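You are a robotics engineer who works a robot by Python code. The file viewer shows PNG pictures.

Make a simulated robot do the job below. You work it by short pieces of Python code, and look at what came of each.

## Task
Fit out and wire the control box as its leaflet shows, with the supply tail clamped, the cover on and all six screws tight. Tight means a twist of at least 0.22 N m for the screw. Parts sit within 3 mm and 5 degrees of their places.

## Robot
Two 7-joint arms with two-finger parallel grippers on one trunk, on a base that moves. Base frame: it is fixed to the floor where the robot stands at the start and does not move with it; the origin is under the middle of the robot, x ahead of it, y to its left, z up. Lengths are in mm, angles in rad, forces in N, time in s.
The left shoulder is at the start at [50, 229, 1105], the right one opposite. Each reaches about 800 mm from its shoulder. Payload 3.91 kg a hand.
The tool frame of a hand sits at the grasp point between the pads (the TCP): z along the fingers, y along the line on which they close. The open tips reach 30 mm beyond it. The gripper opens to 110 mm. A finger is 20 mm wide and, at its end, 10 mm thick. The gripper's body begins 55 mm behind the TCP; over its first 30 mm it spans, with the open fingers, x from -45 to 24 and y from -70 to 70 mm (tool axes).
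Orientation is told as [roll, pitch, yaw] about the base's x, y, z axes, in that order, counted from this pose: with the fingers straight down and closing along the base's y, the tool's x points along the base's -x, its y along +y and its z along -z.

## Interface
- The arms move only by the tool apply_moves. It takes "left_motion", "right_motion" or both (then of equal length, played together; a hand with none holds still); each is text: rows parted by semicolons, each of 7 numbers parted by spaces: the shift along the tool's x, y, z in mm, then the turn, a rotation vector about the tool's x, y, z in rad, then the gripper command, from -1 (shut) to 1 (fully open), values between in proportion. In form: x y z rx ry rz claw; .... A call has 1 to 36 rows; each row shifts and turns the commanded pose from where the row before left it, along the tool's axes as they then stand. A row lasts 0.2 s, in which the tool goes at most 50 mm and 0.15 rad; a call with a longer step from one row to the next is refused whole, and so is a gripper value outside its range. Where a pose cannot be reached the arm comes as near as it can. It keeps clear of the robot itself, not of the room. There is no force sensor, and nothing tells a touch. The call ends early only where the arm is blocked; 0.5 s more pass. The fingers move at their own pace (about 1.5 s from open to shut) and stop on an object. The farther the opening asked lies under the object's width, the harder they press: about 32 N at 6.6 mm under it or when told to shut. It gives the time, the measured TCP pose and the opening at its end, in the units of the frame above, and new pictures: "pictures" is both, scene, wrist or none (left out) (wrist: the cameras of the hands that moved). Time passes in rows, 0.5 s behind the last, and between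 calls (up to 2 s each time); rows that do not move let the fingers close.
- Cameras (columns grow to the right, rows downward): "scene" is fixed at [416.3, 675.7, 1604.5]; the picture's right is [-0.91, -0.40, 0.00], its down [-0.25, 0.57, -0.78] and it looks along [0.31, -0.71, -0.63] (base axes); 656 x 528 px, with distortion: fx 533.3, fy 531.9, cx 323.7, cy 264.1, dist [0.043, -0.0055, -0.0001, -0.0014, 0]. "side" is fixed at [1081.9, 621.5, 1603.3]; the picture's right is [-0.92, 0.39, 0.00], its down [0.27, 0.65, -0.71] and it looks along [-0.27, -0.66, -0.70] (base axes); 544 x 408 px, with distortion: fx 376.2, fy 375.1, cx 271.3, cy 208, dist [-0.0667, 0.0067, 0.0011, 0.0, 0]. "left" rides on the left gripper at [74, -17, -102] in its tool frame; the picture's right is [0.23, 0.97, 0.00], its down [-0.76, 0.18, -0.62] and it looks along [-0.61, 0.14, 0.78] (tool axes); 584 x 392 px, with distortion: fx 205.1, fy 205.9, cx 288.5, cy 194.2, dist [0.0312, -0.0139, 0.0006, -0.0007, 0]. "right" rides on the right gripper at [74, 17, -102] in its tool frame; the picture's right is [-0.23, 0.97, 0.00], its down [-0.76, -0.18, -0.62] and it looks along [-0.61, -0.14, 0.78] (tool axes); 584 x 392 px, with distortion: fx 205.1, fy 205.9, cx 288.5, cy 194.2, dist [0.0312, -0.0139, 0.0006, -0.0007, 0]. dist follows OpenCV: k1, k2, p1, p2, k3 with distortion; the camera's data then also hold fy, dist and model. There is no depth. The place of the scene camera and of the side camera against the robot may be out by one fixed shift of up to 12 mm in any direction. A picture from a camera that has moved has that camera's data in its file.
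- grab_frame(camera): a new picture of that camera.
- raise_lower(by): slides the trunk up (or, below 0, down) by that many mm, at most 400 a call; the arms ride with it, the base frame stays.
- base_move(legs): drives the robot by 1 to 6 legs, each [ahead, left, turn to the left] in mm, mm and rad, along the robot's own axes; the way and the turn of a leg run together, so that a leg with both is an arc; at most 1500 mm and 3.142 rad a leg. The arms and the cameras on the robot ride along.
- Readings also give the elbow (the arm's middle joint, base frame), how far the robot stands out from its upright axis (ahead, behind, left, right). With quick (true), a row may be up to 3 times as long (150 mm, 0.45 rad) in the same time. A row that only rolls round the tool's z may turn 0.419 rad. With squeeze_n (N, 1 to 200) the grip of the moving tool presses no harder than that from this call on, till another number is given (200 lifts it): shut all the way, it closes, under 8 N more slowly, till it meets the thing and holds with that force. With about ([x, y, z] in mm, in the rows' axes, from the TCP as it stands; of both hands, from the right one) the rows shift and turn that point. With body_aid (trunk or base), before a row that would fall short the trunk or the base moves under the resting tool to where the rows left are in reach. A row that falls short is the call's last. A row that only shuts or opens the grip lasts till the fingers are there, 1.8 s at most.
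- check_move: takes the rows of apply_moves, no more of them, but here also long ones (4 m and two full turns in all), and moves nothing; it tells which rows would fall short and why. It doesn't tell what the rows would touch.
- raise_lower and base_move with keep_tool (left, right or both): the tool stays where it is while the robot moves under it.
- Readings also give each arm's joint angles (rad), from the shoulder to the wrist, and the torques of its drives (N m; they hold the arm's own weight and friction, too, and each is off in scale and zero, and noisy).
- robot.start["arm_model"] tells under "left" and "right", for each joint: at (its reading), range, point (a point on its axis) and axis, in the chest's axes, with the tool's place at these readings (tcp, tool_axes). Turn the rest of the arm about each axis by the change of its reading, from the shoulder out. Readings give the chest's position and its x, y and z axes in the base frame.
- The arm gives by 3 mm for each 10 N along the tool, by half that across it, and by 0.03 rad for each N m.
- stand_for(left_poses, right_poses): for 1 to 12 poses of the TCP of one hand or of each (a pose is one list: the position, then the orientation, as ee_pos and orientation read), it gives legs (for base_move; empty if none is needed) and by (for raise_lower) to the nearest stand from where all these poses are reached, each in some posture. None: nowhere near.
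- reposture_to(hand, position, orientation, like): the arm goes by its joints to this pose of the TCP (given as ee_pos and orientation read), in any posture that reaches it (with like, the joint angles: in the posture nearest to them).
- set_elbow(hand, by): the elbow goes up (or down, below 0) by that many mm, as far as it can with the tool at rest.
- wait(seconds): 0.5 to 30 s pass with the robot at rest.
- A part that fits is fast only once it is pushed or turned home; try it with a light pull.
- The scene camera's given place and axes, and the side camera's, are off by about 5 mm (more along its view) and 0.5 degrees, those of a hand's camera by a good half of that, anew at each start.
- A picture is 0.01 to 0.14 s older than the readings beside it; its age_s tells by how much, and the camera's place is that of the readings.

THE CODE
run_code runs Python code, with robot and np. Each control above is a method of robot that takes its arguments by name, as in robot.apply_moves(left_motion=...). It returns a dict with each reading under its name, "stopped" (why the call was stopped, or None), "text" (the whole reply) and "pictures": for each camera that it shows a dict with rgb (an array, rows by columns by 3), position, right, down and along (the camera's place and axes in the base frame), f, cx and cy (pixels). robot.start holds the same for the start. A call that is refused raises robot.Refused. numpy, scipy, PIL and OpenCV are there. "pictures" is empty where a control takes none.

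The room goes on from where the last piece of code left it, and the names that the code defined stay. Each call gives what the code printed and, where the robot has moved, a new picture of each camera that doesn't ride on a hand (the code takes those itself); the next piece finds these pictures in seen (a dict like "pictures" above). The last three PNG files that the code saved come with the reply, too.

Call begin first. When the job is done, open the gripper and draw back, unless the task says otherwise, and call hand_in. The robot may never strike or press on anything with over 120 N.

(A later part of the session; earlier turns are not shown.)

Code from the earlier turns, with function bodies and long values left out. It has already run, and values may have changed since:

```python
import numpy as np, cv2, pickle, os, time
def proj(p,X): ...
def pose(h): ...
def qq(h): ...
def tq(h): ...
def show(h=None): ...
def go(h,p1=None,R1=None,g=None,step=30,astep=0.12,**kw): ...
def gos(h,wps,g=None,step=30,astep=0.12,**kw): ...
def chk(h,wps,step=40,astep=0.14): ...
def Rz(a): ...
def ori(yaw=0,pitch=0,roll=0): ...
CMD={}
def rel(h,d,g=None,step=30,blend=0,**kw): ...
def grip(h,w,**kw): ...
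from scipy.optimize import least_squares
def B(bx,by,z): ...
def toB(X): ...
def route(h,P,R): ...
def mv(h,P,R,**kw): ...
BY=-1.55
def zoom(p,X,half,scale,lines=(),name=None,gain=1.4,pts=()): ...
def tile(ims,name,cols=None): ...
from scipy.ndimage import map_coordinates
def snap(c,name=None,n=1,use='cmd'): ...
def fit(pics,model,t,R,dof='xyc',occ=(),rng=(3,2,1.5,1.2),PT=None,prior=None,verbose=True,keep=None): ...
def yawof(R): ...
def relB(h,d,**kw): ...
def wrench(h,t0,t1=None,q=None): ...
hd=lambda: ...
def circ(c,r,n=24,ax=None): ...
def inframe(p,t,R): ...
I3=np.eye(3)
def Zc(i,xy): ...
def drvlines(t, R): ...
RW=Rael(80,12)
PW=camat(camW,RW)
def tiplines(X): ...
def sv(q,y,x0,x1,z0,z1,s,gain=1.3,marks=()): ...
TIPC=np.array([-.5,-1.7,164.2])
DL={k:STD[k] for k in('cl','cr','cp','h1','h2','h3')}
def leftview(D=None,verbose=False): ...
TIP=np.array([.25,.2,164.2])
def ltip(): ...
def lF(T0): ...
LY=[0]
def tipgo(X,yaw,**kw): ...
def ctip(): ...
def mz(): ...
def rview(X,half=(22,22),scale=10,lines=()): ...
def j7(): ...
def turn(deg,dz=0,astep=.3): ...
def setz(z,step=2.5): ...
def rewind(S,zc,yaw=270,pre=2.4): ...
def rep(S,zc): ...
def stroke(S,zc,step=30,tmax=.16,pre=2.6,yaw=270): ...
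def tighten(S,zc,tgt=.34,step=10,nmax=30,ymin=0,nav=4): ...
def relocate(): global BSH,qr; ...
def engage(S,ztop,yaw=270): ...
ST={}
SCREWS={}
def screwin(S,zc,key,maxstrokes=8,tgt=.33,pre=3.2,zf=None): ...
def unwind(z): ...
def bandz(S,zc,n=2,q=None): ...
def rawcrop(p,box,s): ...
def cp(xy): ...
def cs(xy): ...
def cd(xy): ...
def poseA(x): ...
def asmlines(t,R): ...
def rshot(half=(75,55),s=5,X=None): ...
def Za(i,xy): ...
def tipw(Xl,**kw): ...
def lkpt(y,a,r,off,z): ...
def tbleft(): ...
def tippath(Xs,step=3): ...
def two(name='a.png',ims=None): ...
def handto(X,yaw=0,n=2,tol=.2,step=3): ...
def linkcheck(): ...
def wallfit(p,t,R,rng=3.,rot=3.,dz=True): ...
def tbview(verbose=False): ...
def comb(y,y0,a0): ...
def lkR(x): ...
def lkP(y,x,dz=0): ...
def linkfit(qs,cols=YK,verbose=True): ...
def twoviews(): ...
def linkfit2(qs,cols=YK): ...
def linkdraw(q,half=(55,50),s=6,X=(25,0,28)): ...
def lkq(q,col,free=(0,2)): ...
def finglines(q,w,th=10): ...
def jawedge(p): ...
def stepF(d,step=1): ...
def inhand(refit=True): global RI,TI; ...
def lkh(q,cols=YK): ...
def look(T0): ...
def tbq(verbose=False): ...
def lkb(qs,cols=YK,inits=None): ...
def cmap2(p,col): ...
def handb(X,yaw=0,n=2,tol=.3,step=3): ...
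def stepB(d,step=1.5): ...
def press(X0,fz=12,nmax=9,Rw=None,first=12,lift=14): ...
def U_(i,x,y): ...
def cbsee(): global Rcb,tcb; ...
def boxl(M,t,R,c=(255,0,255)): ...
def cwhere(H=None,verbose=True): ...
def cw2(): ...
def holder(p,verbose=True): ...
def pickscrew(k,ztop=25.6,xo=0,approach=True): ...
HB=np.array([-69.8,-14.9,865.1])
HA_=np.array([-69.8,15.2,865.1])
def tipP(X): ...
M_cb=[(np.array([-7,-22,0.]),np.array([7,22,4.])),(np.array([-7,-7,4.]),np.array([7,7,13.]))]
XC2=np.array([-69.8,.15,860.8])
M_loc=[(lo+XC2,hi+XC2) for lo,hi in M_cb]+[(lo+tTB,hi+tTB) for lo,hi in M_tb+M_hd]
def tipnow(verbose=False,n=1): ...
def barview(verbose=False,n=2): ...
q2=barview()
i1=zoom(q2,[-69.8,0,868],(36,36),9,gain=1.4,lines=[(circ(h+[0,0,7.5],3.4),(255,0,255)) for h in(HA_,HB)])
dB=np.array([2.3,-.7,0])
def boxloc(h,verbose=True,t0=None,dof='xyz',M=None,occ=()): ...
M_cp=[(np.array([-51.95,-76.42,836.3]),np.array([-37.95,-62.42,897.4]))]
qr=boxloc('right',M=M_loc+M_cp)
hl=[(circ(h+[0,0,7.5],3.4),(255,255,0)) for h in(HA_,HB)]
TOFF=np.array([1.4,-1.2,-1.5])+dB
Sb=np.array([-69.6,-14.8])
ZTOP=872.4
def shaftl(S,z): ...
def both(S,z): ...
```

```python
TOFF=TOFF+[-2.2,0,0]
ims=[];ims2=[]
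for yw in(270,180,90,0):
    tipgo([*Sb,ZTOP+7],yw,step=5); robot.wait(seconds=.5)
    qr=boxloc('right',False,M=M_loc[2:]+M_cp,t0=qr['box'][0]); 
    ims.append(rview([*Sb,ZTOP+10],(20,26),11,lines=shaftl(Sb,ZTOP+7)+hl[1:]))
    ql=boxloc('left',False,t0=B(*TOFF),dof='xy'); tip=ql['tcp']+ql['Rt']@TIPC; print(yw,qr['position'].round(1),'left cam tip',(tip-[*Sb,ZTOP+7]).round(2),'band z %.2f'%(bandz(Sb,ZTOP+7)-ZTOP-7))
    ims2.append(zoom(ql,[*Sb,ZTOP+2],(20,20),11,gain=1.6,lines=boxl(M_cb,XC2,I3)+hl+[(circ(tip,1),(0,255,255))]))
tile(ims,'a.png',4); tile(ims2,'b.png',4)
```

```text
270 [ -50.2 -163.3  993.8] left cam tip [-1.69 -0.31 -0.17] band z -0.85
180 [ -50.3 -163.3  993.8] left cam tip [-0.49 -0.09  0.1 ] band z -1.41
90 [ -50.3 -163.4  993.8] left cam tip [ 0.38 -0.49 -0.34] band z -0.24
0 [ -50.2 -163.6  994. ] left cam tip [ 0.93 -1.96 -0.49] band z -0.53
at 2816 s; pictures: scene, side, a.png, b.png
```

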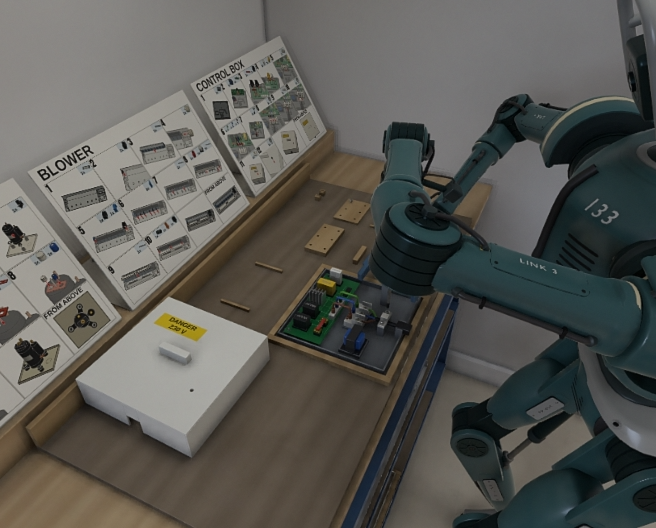

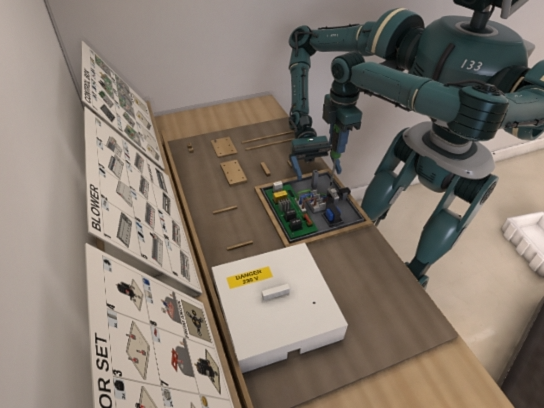

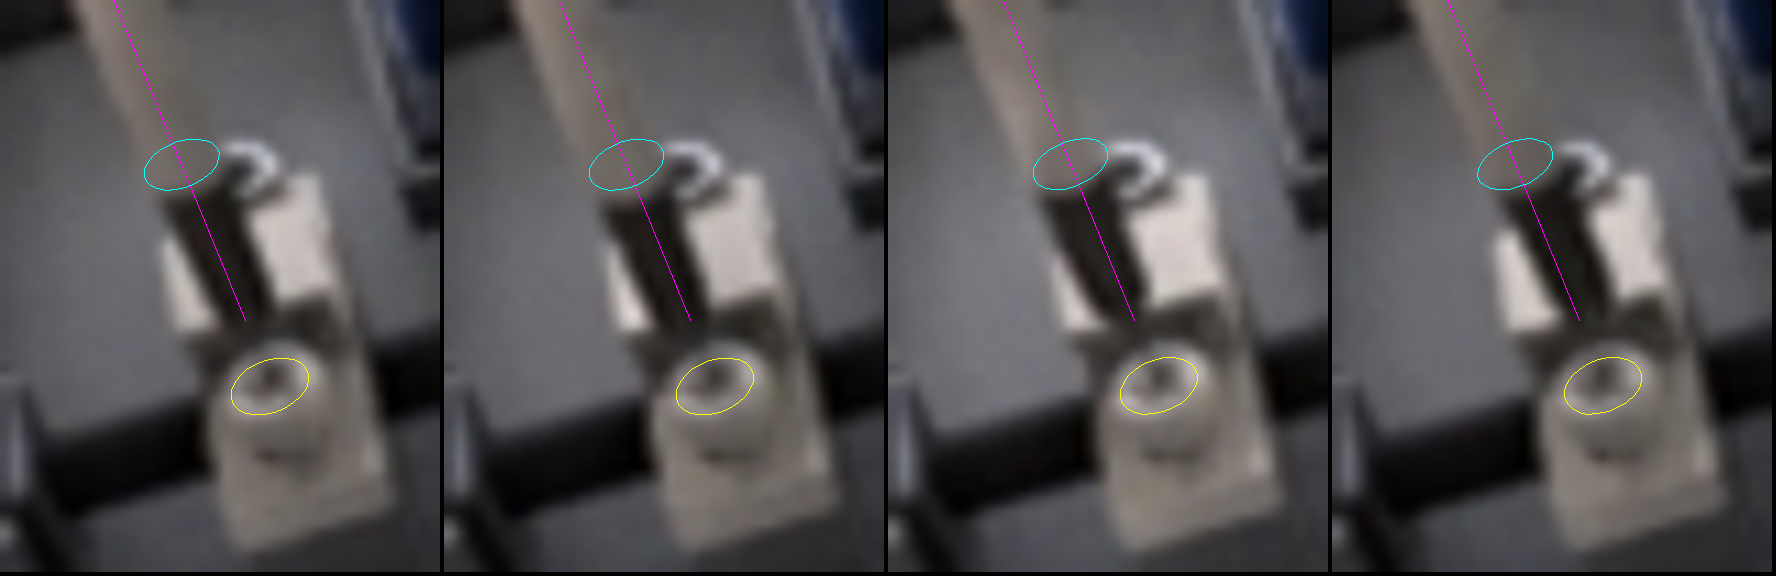

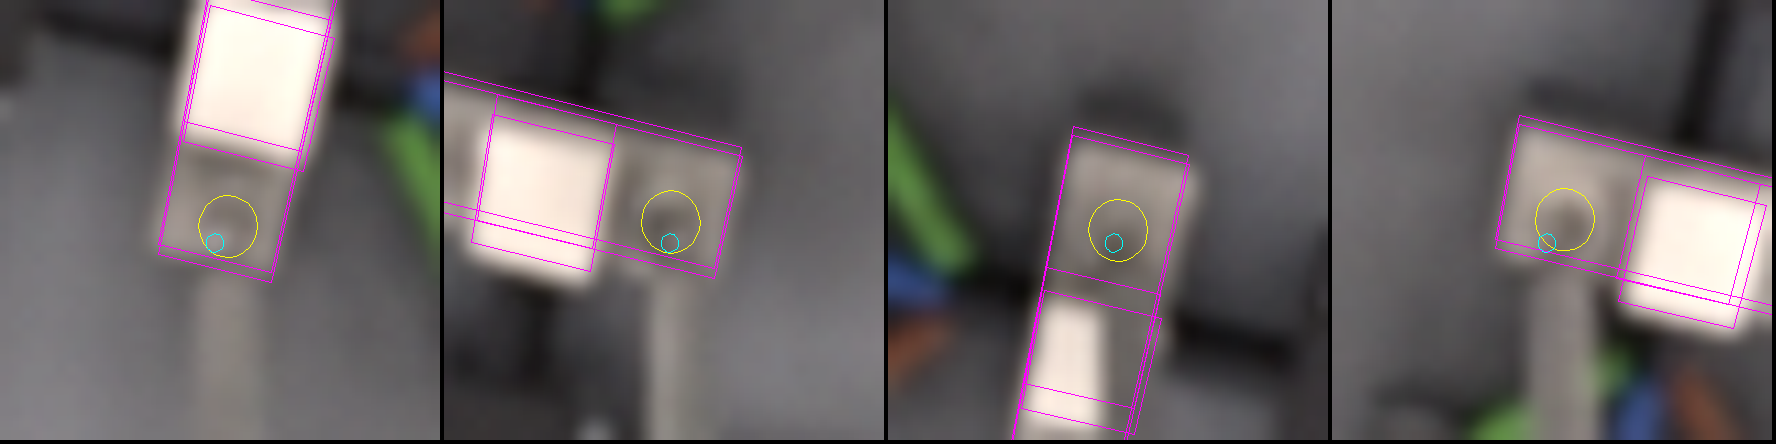

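```python
TOFF=TOFF+[0,.6,0]
zc=engage(Sb,ZTOP,270)
zc,done=screwin(Sb,zc,'cb',maxstrokes=2); print(zc,done)
im=rview([*Sb,ZTOP+2],(22,24),14); im.save('b.png')
```

```text
tip z 870.53, 1.87 under the top
cmd 867.4 | 240:870.1/0.05 210:870.1/-0.06 180:872.2/0.01 150:872.4/0.01 120:873.2/0.05 90:873.6/-0.00 60:873.3/0.04 30:872.6/0.01 0:871.1/0.03
cmd 869.0 | 240:876.2/0.02 210:877.4/0.05 180:872.7/-0.09 150:877.3/0.06 120:876.5/0.03 90:871.8/0.05 60:870.9/0.05 30:871.2/-0.02 0:872.5/0.01
871.8653695970636 False
at 2850 s; pictures: scene, side, a.png, b.png
```

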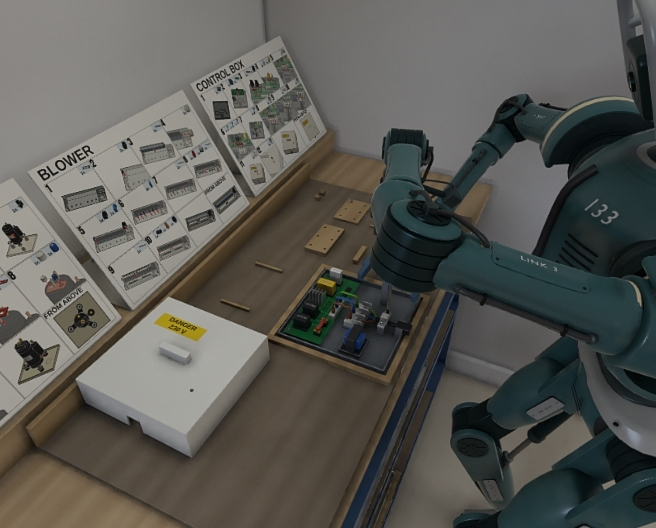

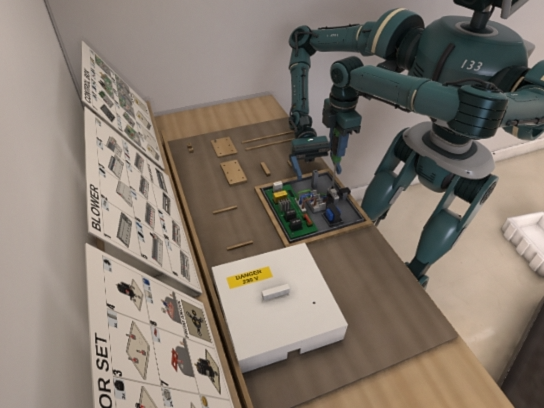

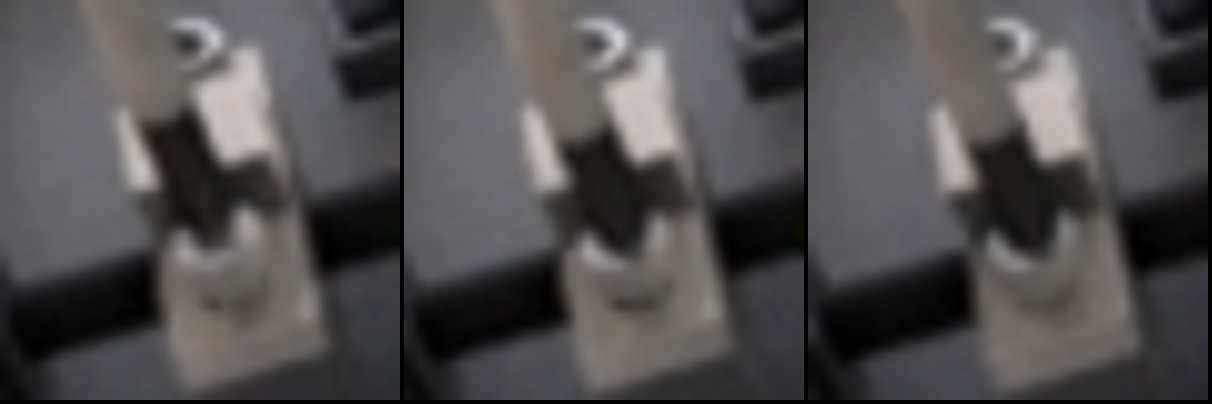

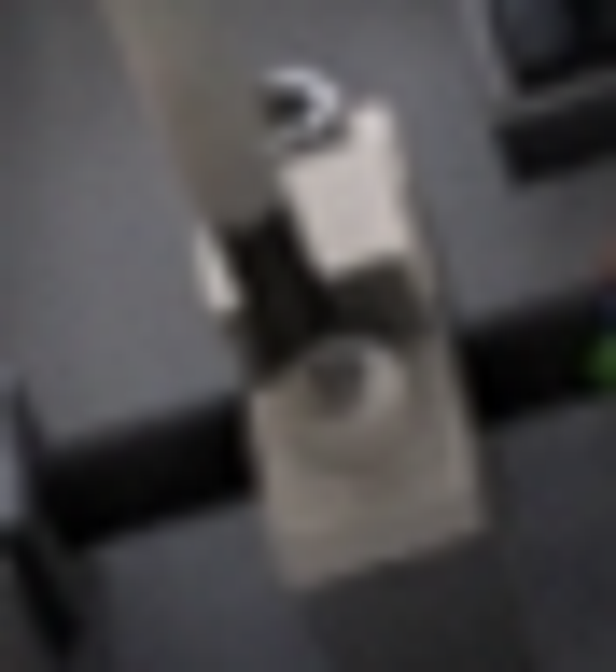

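```python
setz(ZTOP+12,3); SCREWS.pop('cb',None)
def shaftx(S,zt,n=2,q=None,G=None):
    """lateral offset of the black tip from the upright line through S (mm, along w = left of the view)"""
    q=q or qr; G=np.mean([snap('right')['rgb'].astype(float).mean(2) for i in range(n)],0) if G is None else G
    u=np.r_[S-q['position'][:2],0]; u/=np.linalg.norm(u); w=np.array([u[1],-u[0],0]); ss=np.arange(-9,9.01,.1); out=[]
    for dz in(8,9.5,11,12.5):
        v=map_coordinates(G,proj(q,np.r_[S,zt+dz]+np.outer(ss,w))[:,::-1].T,order=1); vs=np.convolve(v,np.ones(35)/35,'same'); i=30+np.argmin(vs[30:-30]); lo=v[i-8:i+9].mean()
        g=np.gradient(cv2.GaussianBlur(v[None],(0,0),3)[0]); a=max(i-45,0); b=min(i+46,len(ss))
        def edge(idx,sg):
            gg=np.clip(sg*g[idx],0,None); k=np.argmax(gg); sl=slice(max(k-8,0),k+9); return (gg[sl]**2*ss[idx][sl]).sum()/(gg[sl]**2).sum()
        l=edge(np.arange(a,i-8),-1); r=edge(np.arange(i+8,b),1); out.append(((l+r)/2,r-l))
    out=np.array(out); return np.median(out[:,0]),np.median(out[:,1]),u,w
def tipsee(S,zt):
    G=np.mean([snap('right')['rgb'].astype(float).mean(2) for i in range(2)],0); s,wd,u,w=shaftx(S,zt,G=G); S2=S+s*w[:2]; zb=bandz(S2,zt)
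    el=(qr['position'][2]-zt-15.8)/np.linalg.norm(S-qr['position'][:2]); d=s*w[:2]+(zb-zt)/el*u[:2]
    return d,zb,wd
SBk=np.array([-69.8,.15]); ims=[]
for yw in(90,270):
    tipgo([*SBk,882],yw,step=5); tipgo([*SBk,877],yw,step=3); out=[]
    for z in(877,876,875,874.2,873.4,872.6):
        setz(z,1); d,zb,wd=tipsee(SBk,max(z,873.8)); out.append('%.1f: band %.2f d %.2f %.2f w %.1f'%(z,zb,*d,wd))
    print(yw); print('\n'.join(out)); ims.append(rview([*SBk,878],(18,20),16,lines=shaftl(SBk,873.8)+boxl(M_cb[1:],XC2,I3)[1:])); setz(882,3)
tile(ims,'a.png',2)
```

```text
90
877.0: band 875.18 d -1.00 -3.11 w 6.0
876.0: band 873.92 d -1.02 -3.50 w 5.9
875.0: band 873.61 d -0.99 -2.35 w 6.0
874.2: band 872.60 d -0.74 -2.64 w 6.5
873.4: band 872.64 d -0.85 -1.95 w 6.4
872.6: band 872.44 d -0.64 -2.24 w 6.6
270
877.0: band 877.19 d 3.42 0.73 w 5.4
876.0: band 875.58 d 2.70 -0.36 w 5.5
875.0: band 874.28 d 2.83 -0.82 w 5.5
874.2: band 873.90 d 3.27 -0.08 w 5.7
873.4: band 873.60 d 2.83 0.02 w 5.4
872.6: band 873.49 d 2.86 -0.15 w 5.5
at 2870 s; pictures: scene, side, a.png
```

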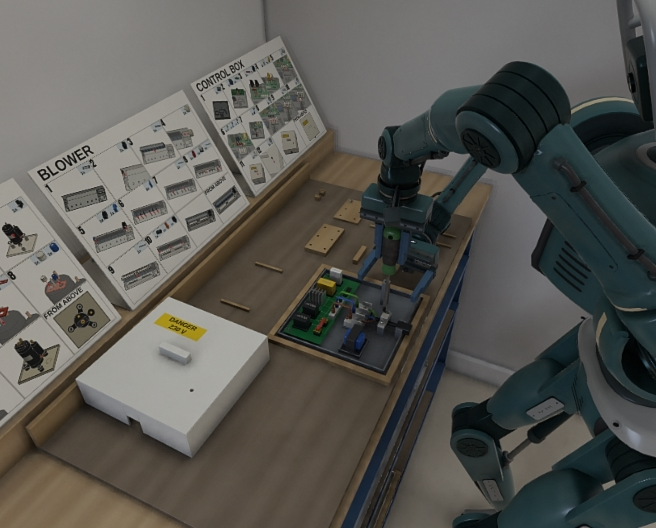

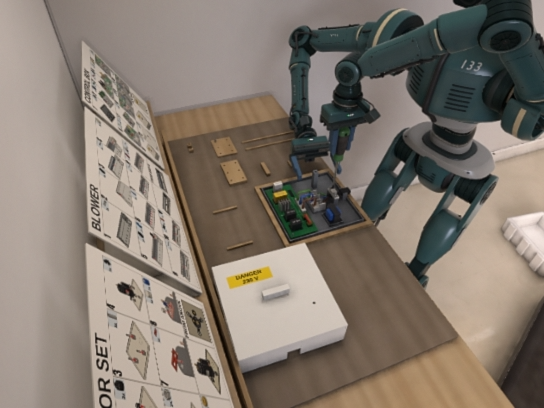

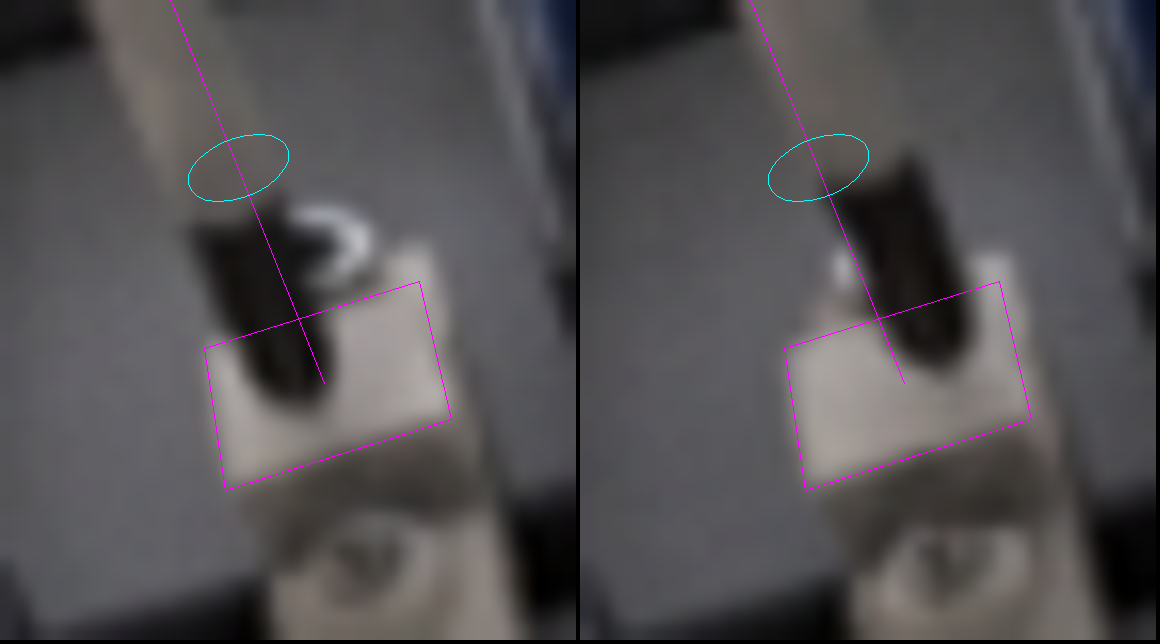

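```python
def tipsee(S,zt):
    """zt = true tip height; returns the tip's xy offset from S"""
    G=np.mean([snap('right')['rgb'].astype(float).mean(2) for i in range(2)],0); s,wd,u,w=shaftx(S,zt-.9,G=G); S2=S+s*w[:2]; zb=bandz(S2,zt-.9)+.9
    el=(qr['position'][2]-zt-15)/np.linalg.norm(S-qr['position'][:2]); d=s*w[:2]+(zb-zt)/el*u[:2]
    return d,zb,wd
tipgo([*SBk,877.6],270,step=3)
for cyc in range(2):
    for i in range(7):
        d,zb,wd=tipsee(SBk,877.); m=toB(pose('left')[0]+pose('left')[1]@TIP)-TOFF-ctip()
        print('%4d d %5.2f %5.2f | meas-cmd %s | q %s elb %s'%(LY[0],*d,m.round(1),qq('left').round(2),np.round(ST['r']['left_elbow']) ))
        if i<6: turn(45)
    turn(LY[0]-270,astep=.4)
```

```text
270 d  3.50  3.89 | meas-cmd [ 1.3 -0.9  0.9] | q [ 2.34 -0.18 -2.22  1.6  -0.64  0.97  2.5 ] elb [ 454.  148. 1384.]
 225 d  2.05  1.08 | meas-cmd [-0.5 -0.4 -0.3] | q [ 2.22 -0.1  -2.1   1.6  -0.84  1.08  1.84] elb [ 471.  178. 1364.]
 180 d  1.00  0.76 | meas-cmd [-0.4  0.6  0.1] | q [ 2.12 -0.06 -2.    1.6  -0.98  1.17  1.13] elb [ 486.  199. 1339.]
 135 d  0.19  0.38 | meas-cmd [ 0.1 -0.2  0.2] | q [ 2.02 -0.01 -1.89  1.61 -1.11  1.26  0.41] elb [ 494.  214. 1314.]
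  90 d -0.21  0.79 | meas-cmd [ 1.5  0.8 -0.8] | q [ 1.95  0.01 -1.82  1.6  -1.19  1.33 -0.35] elb [ 505.  218. 1294.]
  45 d -1.32  1.78 | meas-cmd [-0.1 -0.7 -1.2] | q [ 1.88  0.02 -1.75  1.61 -1.26  1.4  -1.1 ] elb [ 505.  226. 1276.]
   0 d -0.13  3.01 | meas-cmd [-0.5 -0.3 -1.3] | q [ 1.82  0.03 -1.68  1.6  -1.33  1.47 -1.87] elb [ 513.  232. 1260.]
 270 d  2.55  1.92 | meas-cmd [ 0.6 -0.6 -0.9] | q [ 2.33 -0.18 -2.22  1.6  -0.65  0.98  2.51] elb [ 455.  154. 1385.]
 225 d  2.40  0.88 | meas-cmd [ 0.4 -0.1 -0.8] | q [ 2.22 -0.1  -2.09  1.6  -0.85  1.08  1.84] elb [ 473.  180. 1361.]
 180 d  1.26  0.19 | meas-cmd [-0.1  0.7 -0.4] | q [ 2.1  -0.05 -1.98  1.6  -1.    1.18  1.14] elb [ 488.  203. 1337.]
 135 d -0.42 -0.39 | meas-cmd [-0.1  0.7 -1.3] | q [ 2.02 -0.02 -1.89  1.61 -1.11  1.26  0.41] elb [ 498.  210. 1313.]
  90 d -1.17  2.05 | meas-cmd [-0.3  0.2 -0.3] | q [ 1.93  0.01 -1.8   1.6  -1.21  1.35 -0.34] elb [ 505.  223. 1289.]
  45 d -1.38  2.17 | meas-cmd [-0.8  1.2  1.2] | q [ 1.87  0.02 -1.74  1.61 -1.27  1.41 -1.1 ] elb [ 507.  226. 1270.]
   0 d  0.01  2.46 | meas-cmd [-0.7 -0.2 -1. ] | q [ 1.82  0.03 -1.68  1.61 -1.33  1.46 -1.87] elb [ 513.  231. 1257.]
at 2889 s; pictures: scene, side
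```

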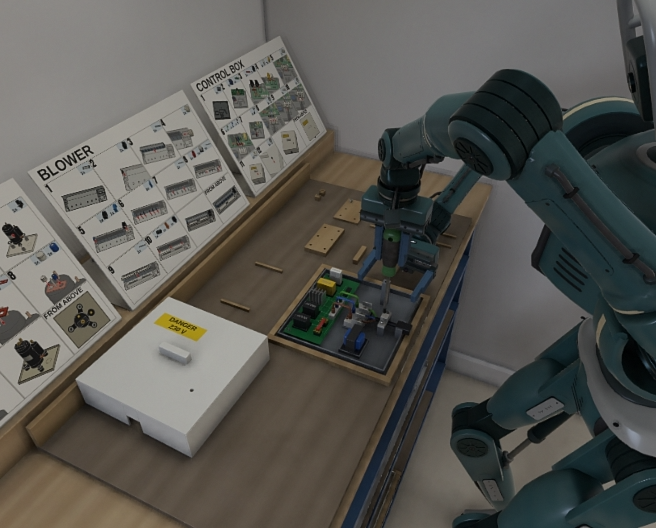

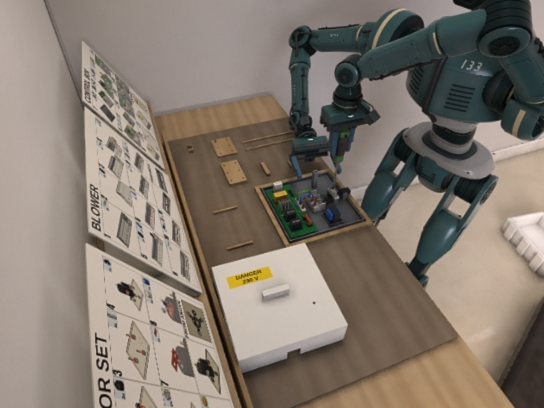

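```python
dat=np.array([[270,3.5,3.89],[225,2.05,1.08],[180,1,.76],[135,.19,.38],[90,-.21,.79],[45,-1.32,1.78],[0,-.13,3.01],[270,2.55,1.92],[225,2.4,.88],[180,1.26,.19],[135,-.42,-.39],[90,-1.17,2.05],[45,-1.38,2.17],[0,.01,2.46]])
def ecc(dat,wy=.5):
    f=lambda x:np.concatenate([(x[:2]+(ori(a)@[x[2],x[3],0])[:2]-[dx,dy])*[1,wy] for a,dx,dy in dat]); r=least_squares(f,np.zeros(4),loss='soft_l1',f_scale=.4); print(r.x.round(2),'rms',np.sqrt((r.fun**2).mean()).round(2)); return r.x
x=ecc(dat)
# spins were about the tool axis, placed at yaw 270 with the old TIP
c0=-(ori(270)@[TIP[0],TIP[1],0])[:2]
TIP=np.array([x[2],x[3],164.2]); TOFF=TOFF-np.r_[x[:2]-c0,0]+[0,0,.6]; print(TIP,TOFF)
def turn(deg,dz=0,astep=.14):
    P,R=CMD['left']; X=P+R@TIP; n=max(1,int(np.ceil(abs(deg)/8.)))
    wps=[]
    for i in range(1,n+1):
        Ri=Rz(-deg*i/n)@R; wps.append((X+[0,0,dz*i/n]-Ri@TIP,Ri))
    gos('left',wps,step=10,astep=.145,blend=0); LY[0]-=deg
tipgo([*SBk,877],270,step=3); dat=[]
for i in range(7):
    d,zb,wd=tipsee(SBk,877.); print('%4d d %5.2f %5.2f'%(LY[0],*d)); dat.append([LY[0],*d])
    if i<6: turn(45)
x=ecc(dat)
```

```text
[0.62 1.67 0.69 1.7 ] rms 0.39
[  0.6899261    1.69699606 164.2       ] [ 0.68368567 -3.21994975 -0.9       ]
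 270 d -0.03  0.90
 225 d  0.45  0.22
 180 d -0.49  0.41
 135 d -0.96  0.70
  90 d -0.60 -0.24
  45 d -0.29  0.73
   0 d -0.48 -0.29
[-0.33  0.44  0.    0.29] rms 0.28
at 2899 s; pictures: scene, side
```

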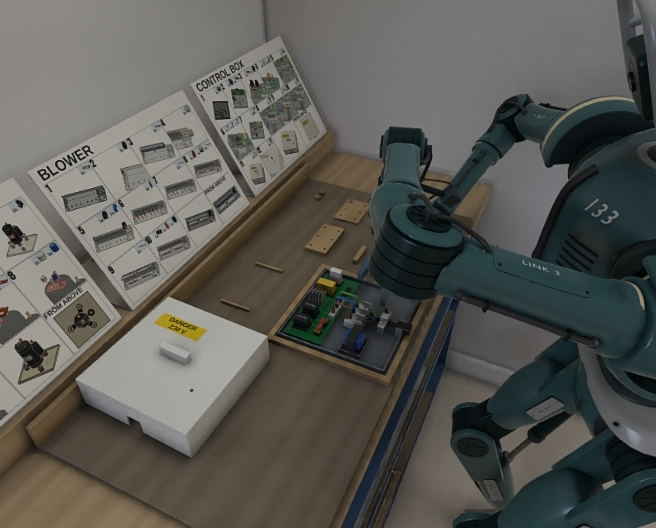

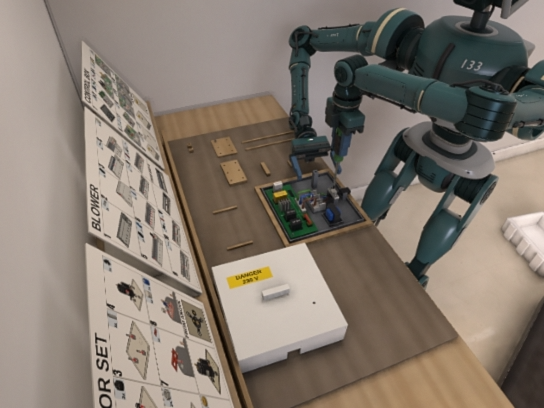

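```python
TOFF=TOFF+[.3,-.3,0]; ims=[]
for yw in(270,135):
    tipgo([*SBk,878],yw,step=3); out=[]
    for z in(876,875,874.2,873.5,872.8):
        setz(z,1); d,zb,wd=tipsee(SBk,max(z,873.8)); out.append('%.1f: %.2f (%.2f %.2f)'%(z,zb,*d))
    print(yw,' | '.join(out)); ims.append(rview([-69.8,-5,875],(15,20),20,lines=[(circ([*SBk,873.8],1),(0,255,255))]+boxl(M_cb[1:],XC2,I3)[1:]+hl)); setz(879,3)
tile(ims,'a.png',2)
```

```text
270 876.0: 875.84 (-0.39 -0.31) | 875.0: 874.27 (-0.34 -1.20) | 874.2: 874.04 (-0.65 -0.33) | 873.5: 873.33 (-0.68 -0.83) | 872.8: 873.25 (-0.59 -0.94)
135 876.0: 875.14 (0.93 -1.27) | 875.0: 873.26 (1.39 -2.61) | 874.2: 873.46 (1.10 -1.04) | 873.5: 873.42 (1.19 -0.46) | 872.8: 873.29 (1.33 -0.65)
at 2919 s; pictures: scene, side, a.png
```

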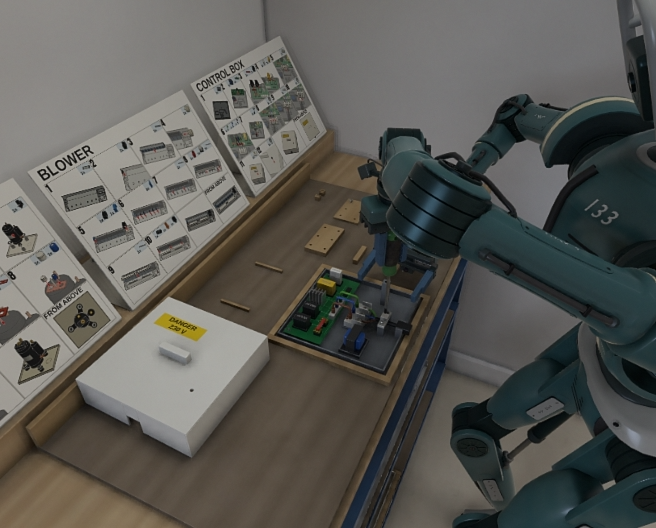

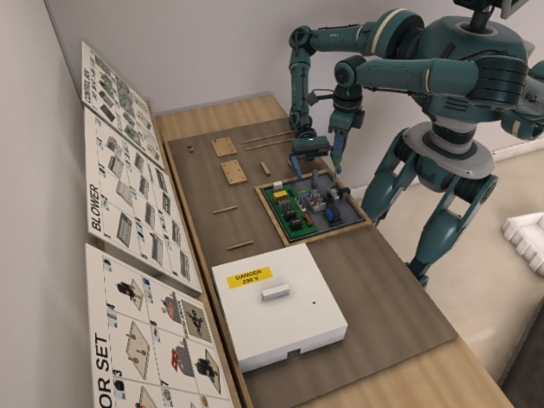

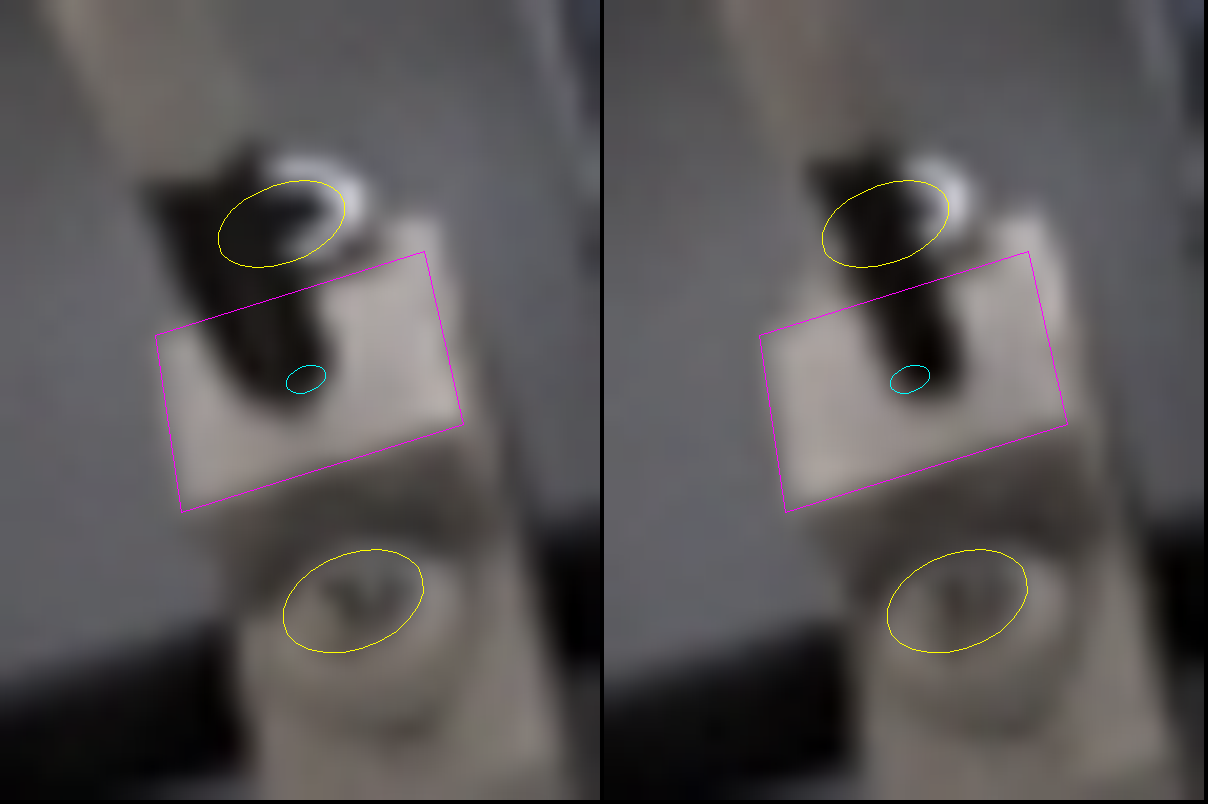

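```python
TOFF=TOFF+[0,.5,0]
Sb=np.array([-69.3,-14.9]); Sa=np.array([-69.2,15.4])
def centre(S,zt,n=4,verbose=True):
    for i in range(n):
        d,zb,wd=tipsee(S,zt)
        if verbose: print('(%.2f %.2f)'%tuple(d),end=' ')
        if abs(d[0])<.4 and abs(d[1])<.7: break
        relB('left',np.r_[-np.clip(d*[.8,.6],-1.5,1.5),0],step=1)
    return d
def engage(S,ztop,yaw=270):
    c=ctip(); tipgo([c[0],c[1],max(c[2],ztop+8)],LY[0],step=8); tipgo([*S,ztop+8],yaw,step=8); tipgo([*S,ztop+2],yaw,step=3); centre(S,ztop+2); im0=rview([*S,ztop+3],(16,18),12)
    setz(ztop-1.5,1.5); z0=bandz(S,ztop-2); im1=rview([*S,ztop+3],(16,18),12); setz(ztop-4,1.5); z=bandz(S,ztop-3); im2=rview([*S,ztop+3],(16,18),12); print('\ntip z %.2f %.2f, %.2f under the top'%(z0,z,ztop-z))
    return z,[im0,im1,im2]
zc,ims=engage(Sb,ZTOP)
for i in range(3):
    turn(30); z=bandz(Sb,zc); print(LY[0],'%.2f'%z,'%.2f'%-j7(),'x %.2f'%shaftx(Sb,z)[0]); ims.append(rview([*Sb,ZTOP+3],(16,18),12))
tile(ims,'a.png',3)
```

```text
(0.30 -1.81) (0.84 0.38) (-0.39 -0.31) 
tip z 870.22 870.23, 2.17 under the top
240 869.83 0.04 x -0.13
210 869.70 0.01 x -1.28
180 868.93 0.02 x -0.62
at 2932 s; pictures: scene, side, a.png
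```

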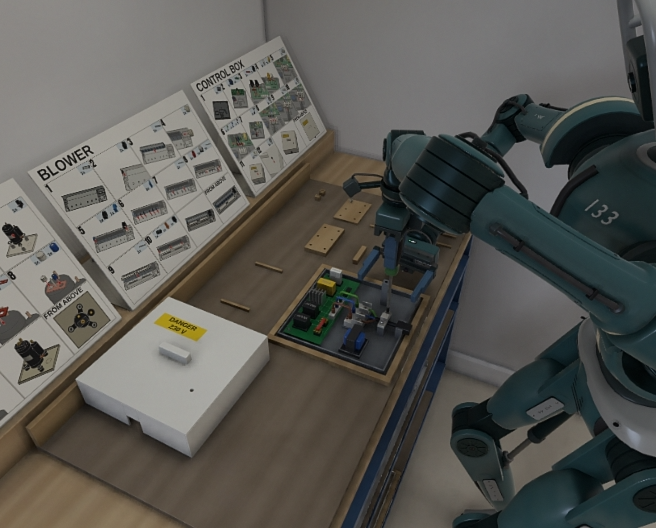

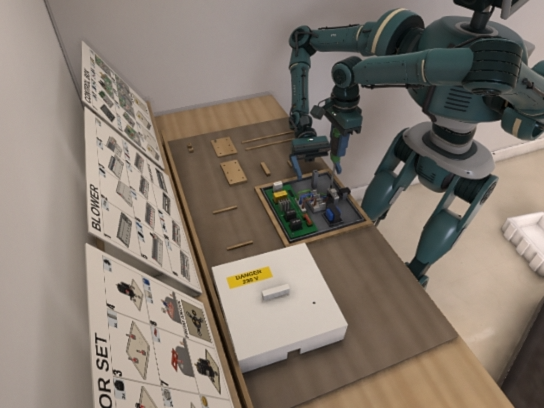

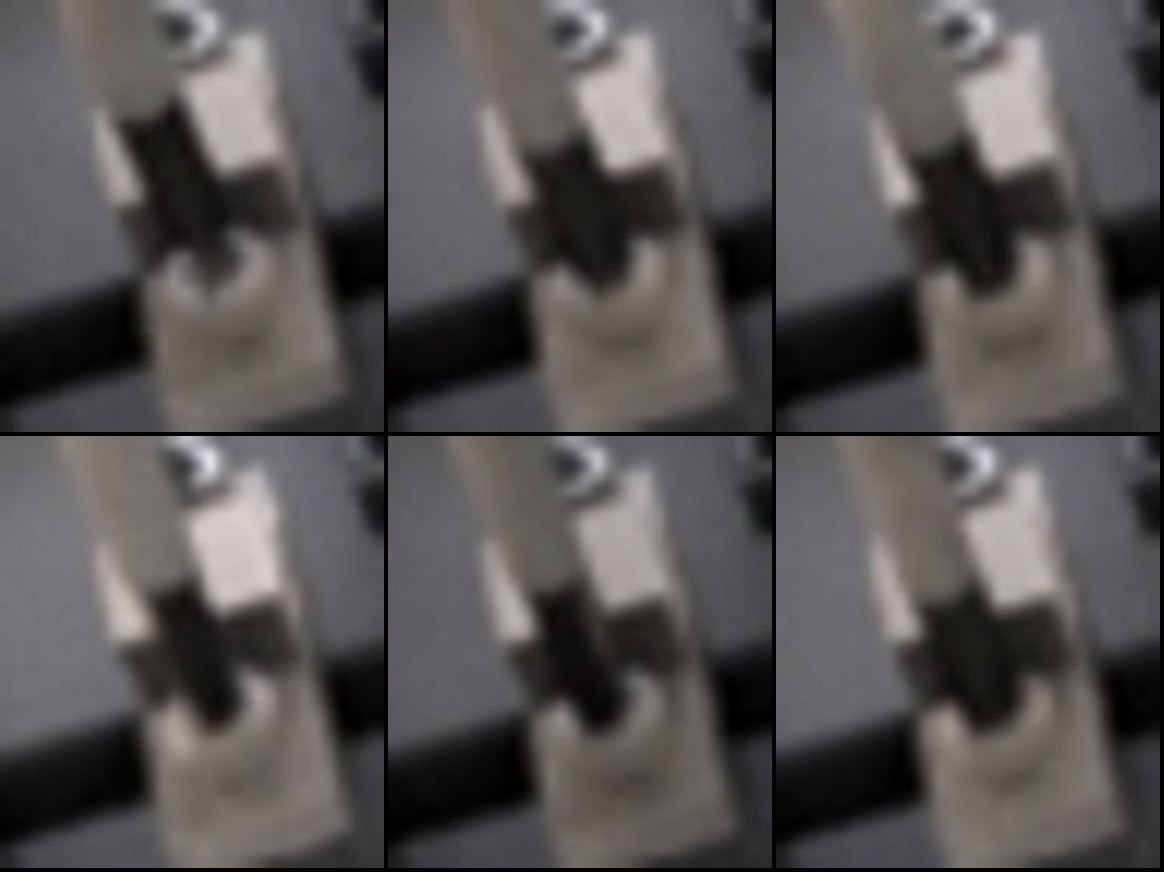

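```python
def rewind(S,zc,yaw=270,pre=2.4):
    setz(zc+4,1.5); setz(zc+8,3); turn(LY[0]-yaw); tipgo([*S,zc+5.7],yaw,step=3); centre(S,zc+5.7,verbose=False); setz(zc+1,1.5); setz(zc-pre,1.5)
def screwin(S,zc,key,maxstrokes=8,tgt=.33,pre=2.6):
    st=SCREWS.setdefault(key,dict(level=0,hist=[],tot=0)); n=0; out=[]; bad=0
    def pr(): print('cmd %.1f |'%ctip()[2],' '.join('%d:%.1f/%.2f'%o for o in out))
    while True:
        step=(30,10,2.5)[st['level']]
        if LY[0]-step<-.1:
            pr(); out=[]; n+=1
            if n>=maxstrokes: return zc,False
            rewind(S,zc,270+(LY[0] if LY[0]<15 else 0)+(4 if st['level'] else 0),pre+.6*st['level']); bad=-1
        turn(step); st['tot']+=step; t=-j7(); z=bandz(S,zc,n=1); out.append((LY[0],z,t)); st['hist'].append((st['tot'],z,t))
        if z<zc+1.2 and z>zc-2: zc=.6*zc+.4*z; bad=0
        else: bad+=1
        if bad>=(3,5,10)[st['level']]: pr(); print('tip not seated'); return zc,None
        if t>tgt+.05 or (t>tgt and st['hist'][-2][2]>tgt-.05):
            pr(); print('TIGHT',t,'after',st['tot']); return zc,True
        pr_=pre+.6*st['level']
        if ctip()[2]>zc-pr_+.6: setz(zc-pr_)
        m=np.mean([h[2] for h in st['hist'][-3:]])
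        if st['level']==0 and len(st['hist'])>2 and (m>.08 or t>.13): st['level']=1
        if st['level']==1 and (m>.155 or t>.22): st['level']=2
zc,done=screwin(Sb,869.,'cb',maxstrokes=3); print(zc,done)
im=rview([*Sb,ZTOP+2],(22,24),14); im.save('b.png')
```

```text
cmd 865.6 | 150:869.1/0.01 120:868.6/0.05 90:868.3/0.05 60:868.2/0.05 30:867.9/-0.00 0:868.0/0.02
cmd 864.9 | 240:868.2/0.01 210:868.4/0.04 180:868.2/0.03 150:867.8/0.02 120:867.8/0.02 90:867.6/0.05 60:867.4/0.01 30:867.4/0.01 0:867.4/0.03
cmd 864.9 | 240:867.9/-0.00 210:867.7/0.04 180:867.5/0.01 150:867.5/0.08 120:867.3/0.05 90:867.4/0.07 60:867.0/0.02 30:867.1/0.02 0:867.1/0.03
867.1308165571166 False
at 2988 s; pictures: scene, side, b.png
```

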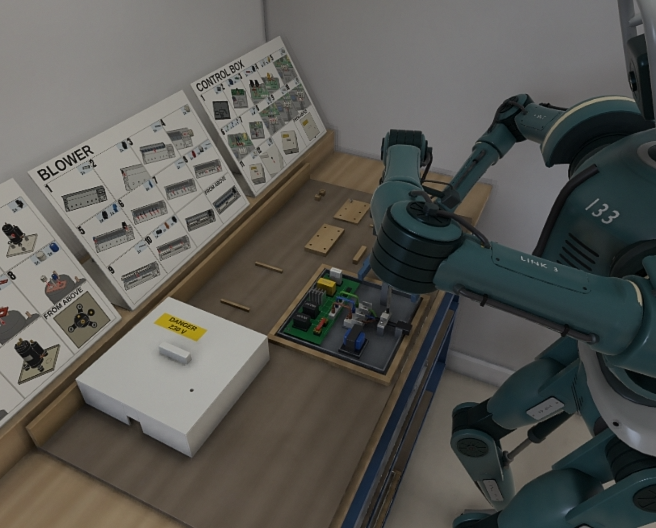

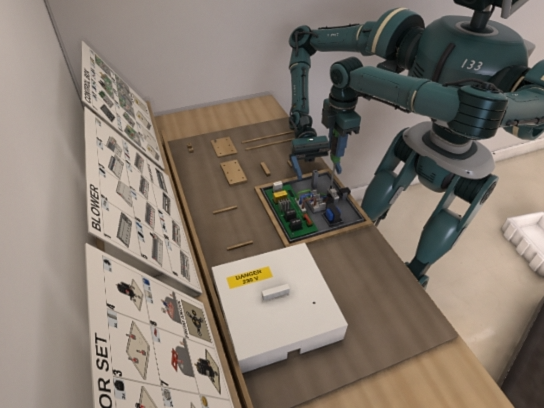

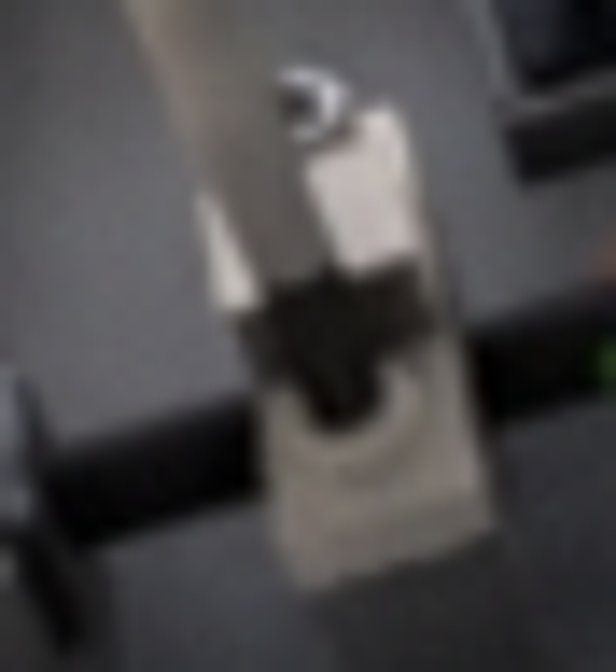

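```python
def resume(S,zc,key,n=3,**kw):
    st=SCREWS[key]
    if LY[0]-(30,10,2.5)[st['level']]<-.1: rewind(S,zc,270+(LY[0] if LY[0]<15 else 0)+(4 if st['level'] else 0),2.6+.6*st['level'])
    return screwin(S,zc,key,maxstrokes=n,**kw)
zc,done=resume(Sb,zc,'cb',3); print(zc,done)
im=rview([*Sb,ZTOP],(22,24),14); im.save('b.png')
```

```text
cmd 863.9 | 240:867.2/0.05 210:867.3/0.03 180:867.3/-0.04 150:866.9/0.04 120:866.6/0.05 90:866.6/0.03 60:866.1/0.07 30:866.3/0.01 0:866.4/0.03
cmd 862.5 | 240:866.6/-0.06 210:866.5/0.07 180:866.5/0.12 150:866.6/0.13 140:866.1/0.14 130:866.3/0.14 120:866.2/0.17 110:866.3/0.14 100:866.3/0.17 97:866.3/0.16 95:866.4/0.18 92:866.3/0.19 90:866.2/0.19 87:866.2/0.19 85:866.2/0.20 82:866.1/0.18 80:866.1/0.20 77:866.1/0.20 75:865.9/0.21 72:865.9/0.20 70:865.9/0.18 67:865.8/0.25 65:865.8/0.29 62:865.9/0.24 60:865.9/0.22 57:865.9/0.22 55:865.9/0.21 52:865.9/0.24 50:865.9/0.24 47:865.9/0.24 45:865.9/0.23 42:866.0/0.24 40:866.0/0.21 37:866.1/0.24 35:866.0/0.23 32:866.1/0.27 30:866.1/0.28 27:866.1/0.30 25:866.1/0.27 22:866.1/0.26 20:866.1/0.27 17:866.1/0.23 15:866.1/0.27 12:866.2/0.22 10:866.1/0.44
TIGHT 0.44 after 1250.0
866.1211346204996 True
at 3054 s; pictures: scene, side, b.png
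```

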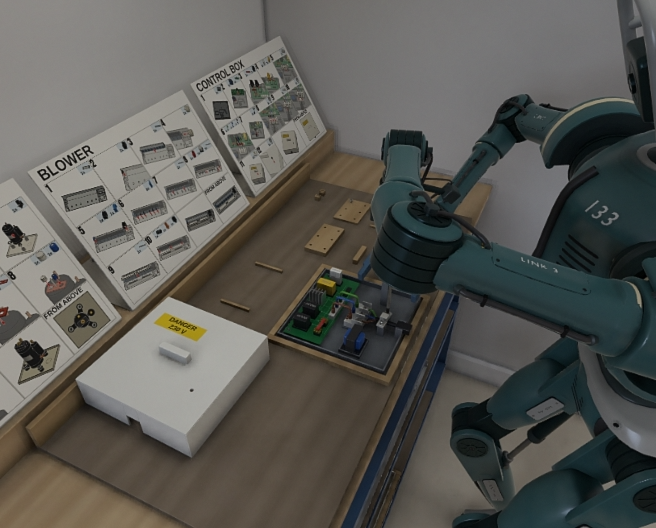

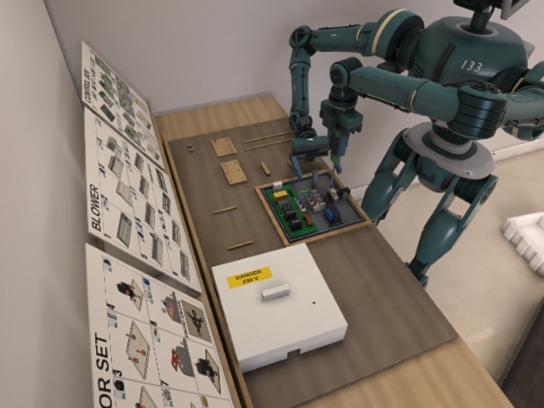

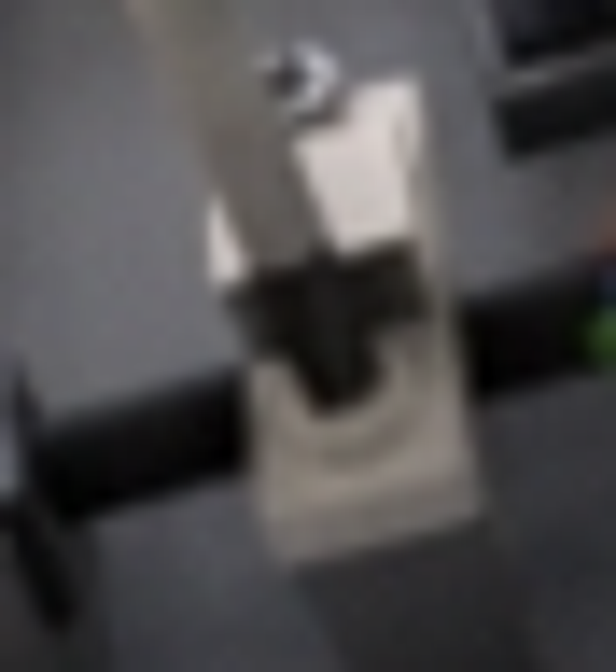

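```python
def unwind(S,z):
    out=['%.2f'%-j7()]
    for i in range(3):
        turn(-2); t=-j7(); out.append('%.2f'%t)
        if t<.03 and i>0: break
    print('unwound',out); setz(z+.5,1); T0=tq('left'); out=[]
    for dz in(2,3.5,5,7):
        setz(z+dz,1); out.append('%.1f: band %.1f F %.1f'%(dz,bandz(S,z+dz-1)-z,wrench('left',T0)[0][2]))
    print(' | '.join(out))
i0=rview([-69.8,0,868],(26,26),14,lines=boxl(M_cb,XC2,I3))
unwind(Sb,zc)
i1=rview([-69.8,0,868],(26,26),14,lines=boxl(M_cb,XC2,I3)); tile([i0,i1],'a.png',2)
```

```text
unwound ['0.44', '-0.07', '-0.06']
2.0: band 0.1 F 1.2 | 3.5: band 1.2 F 1.4 | 5.0: band 2.3 F 2.2 | 7.0: band 3.6 F 2.1
at 3061 s; pictures: scene, side, a.png
```

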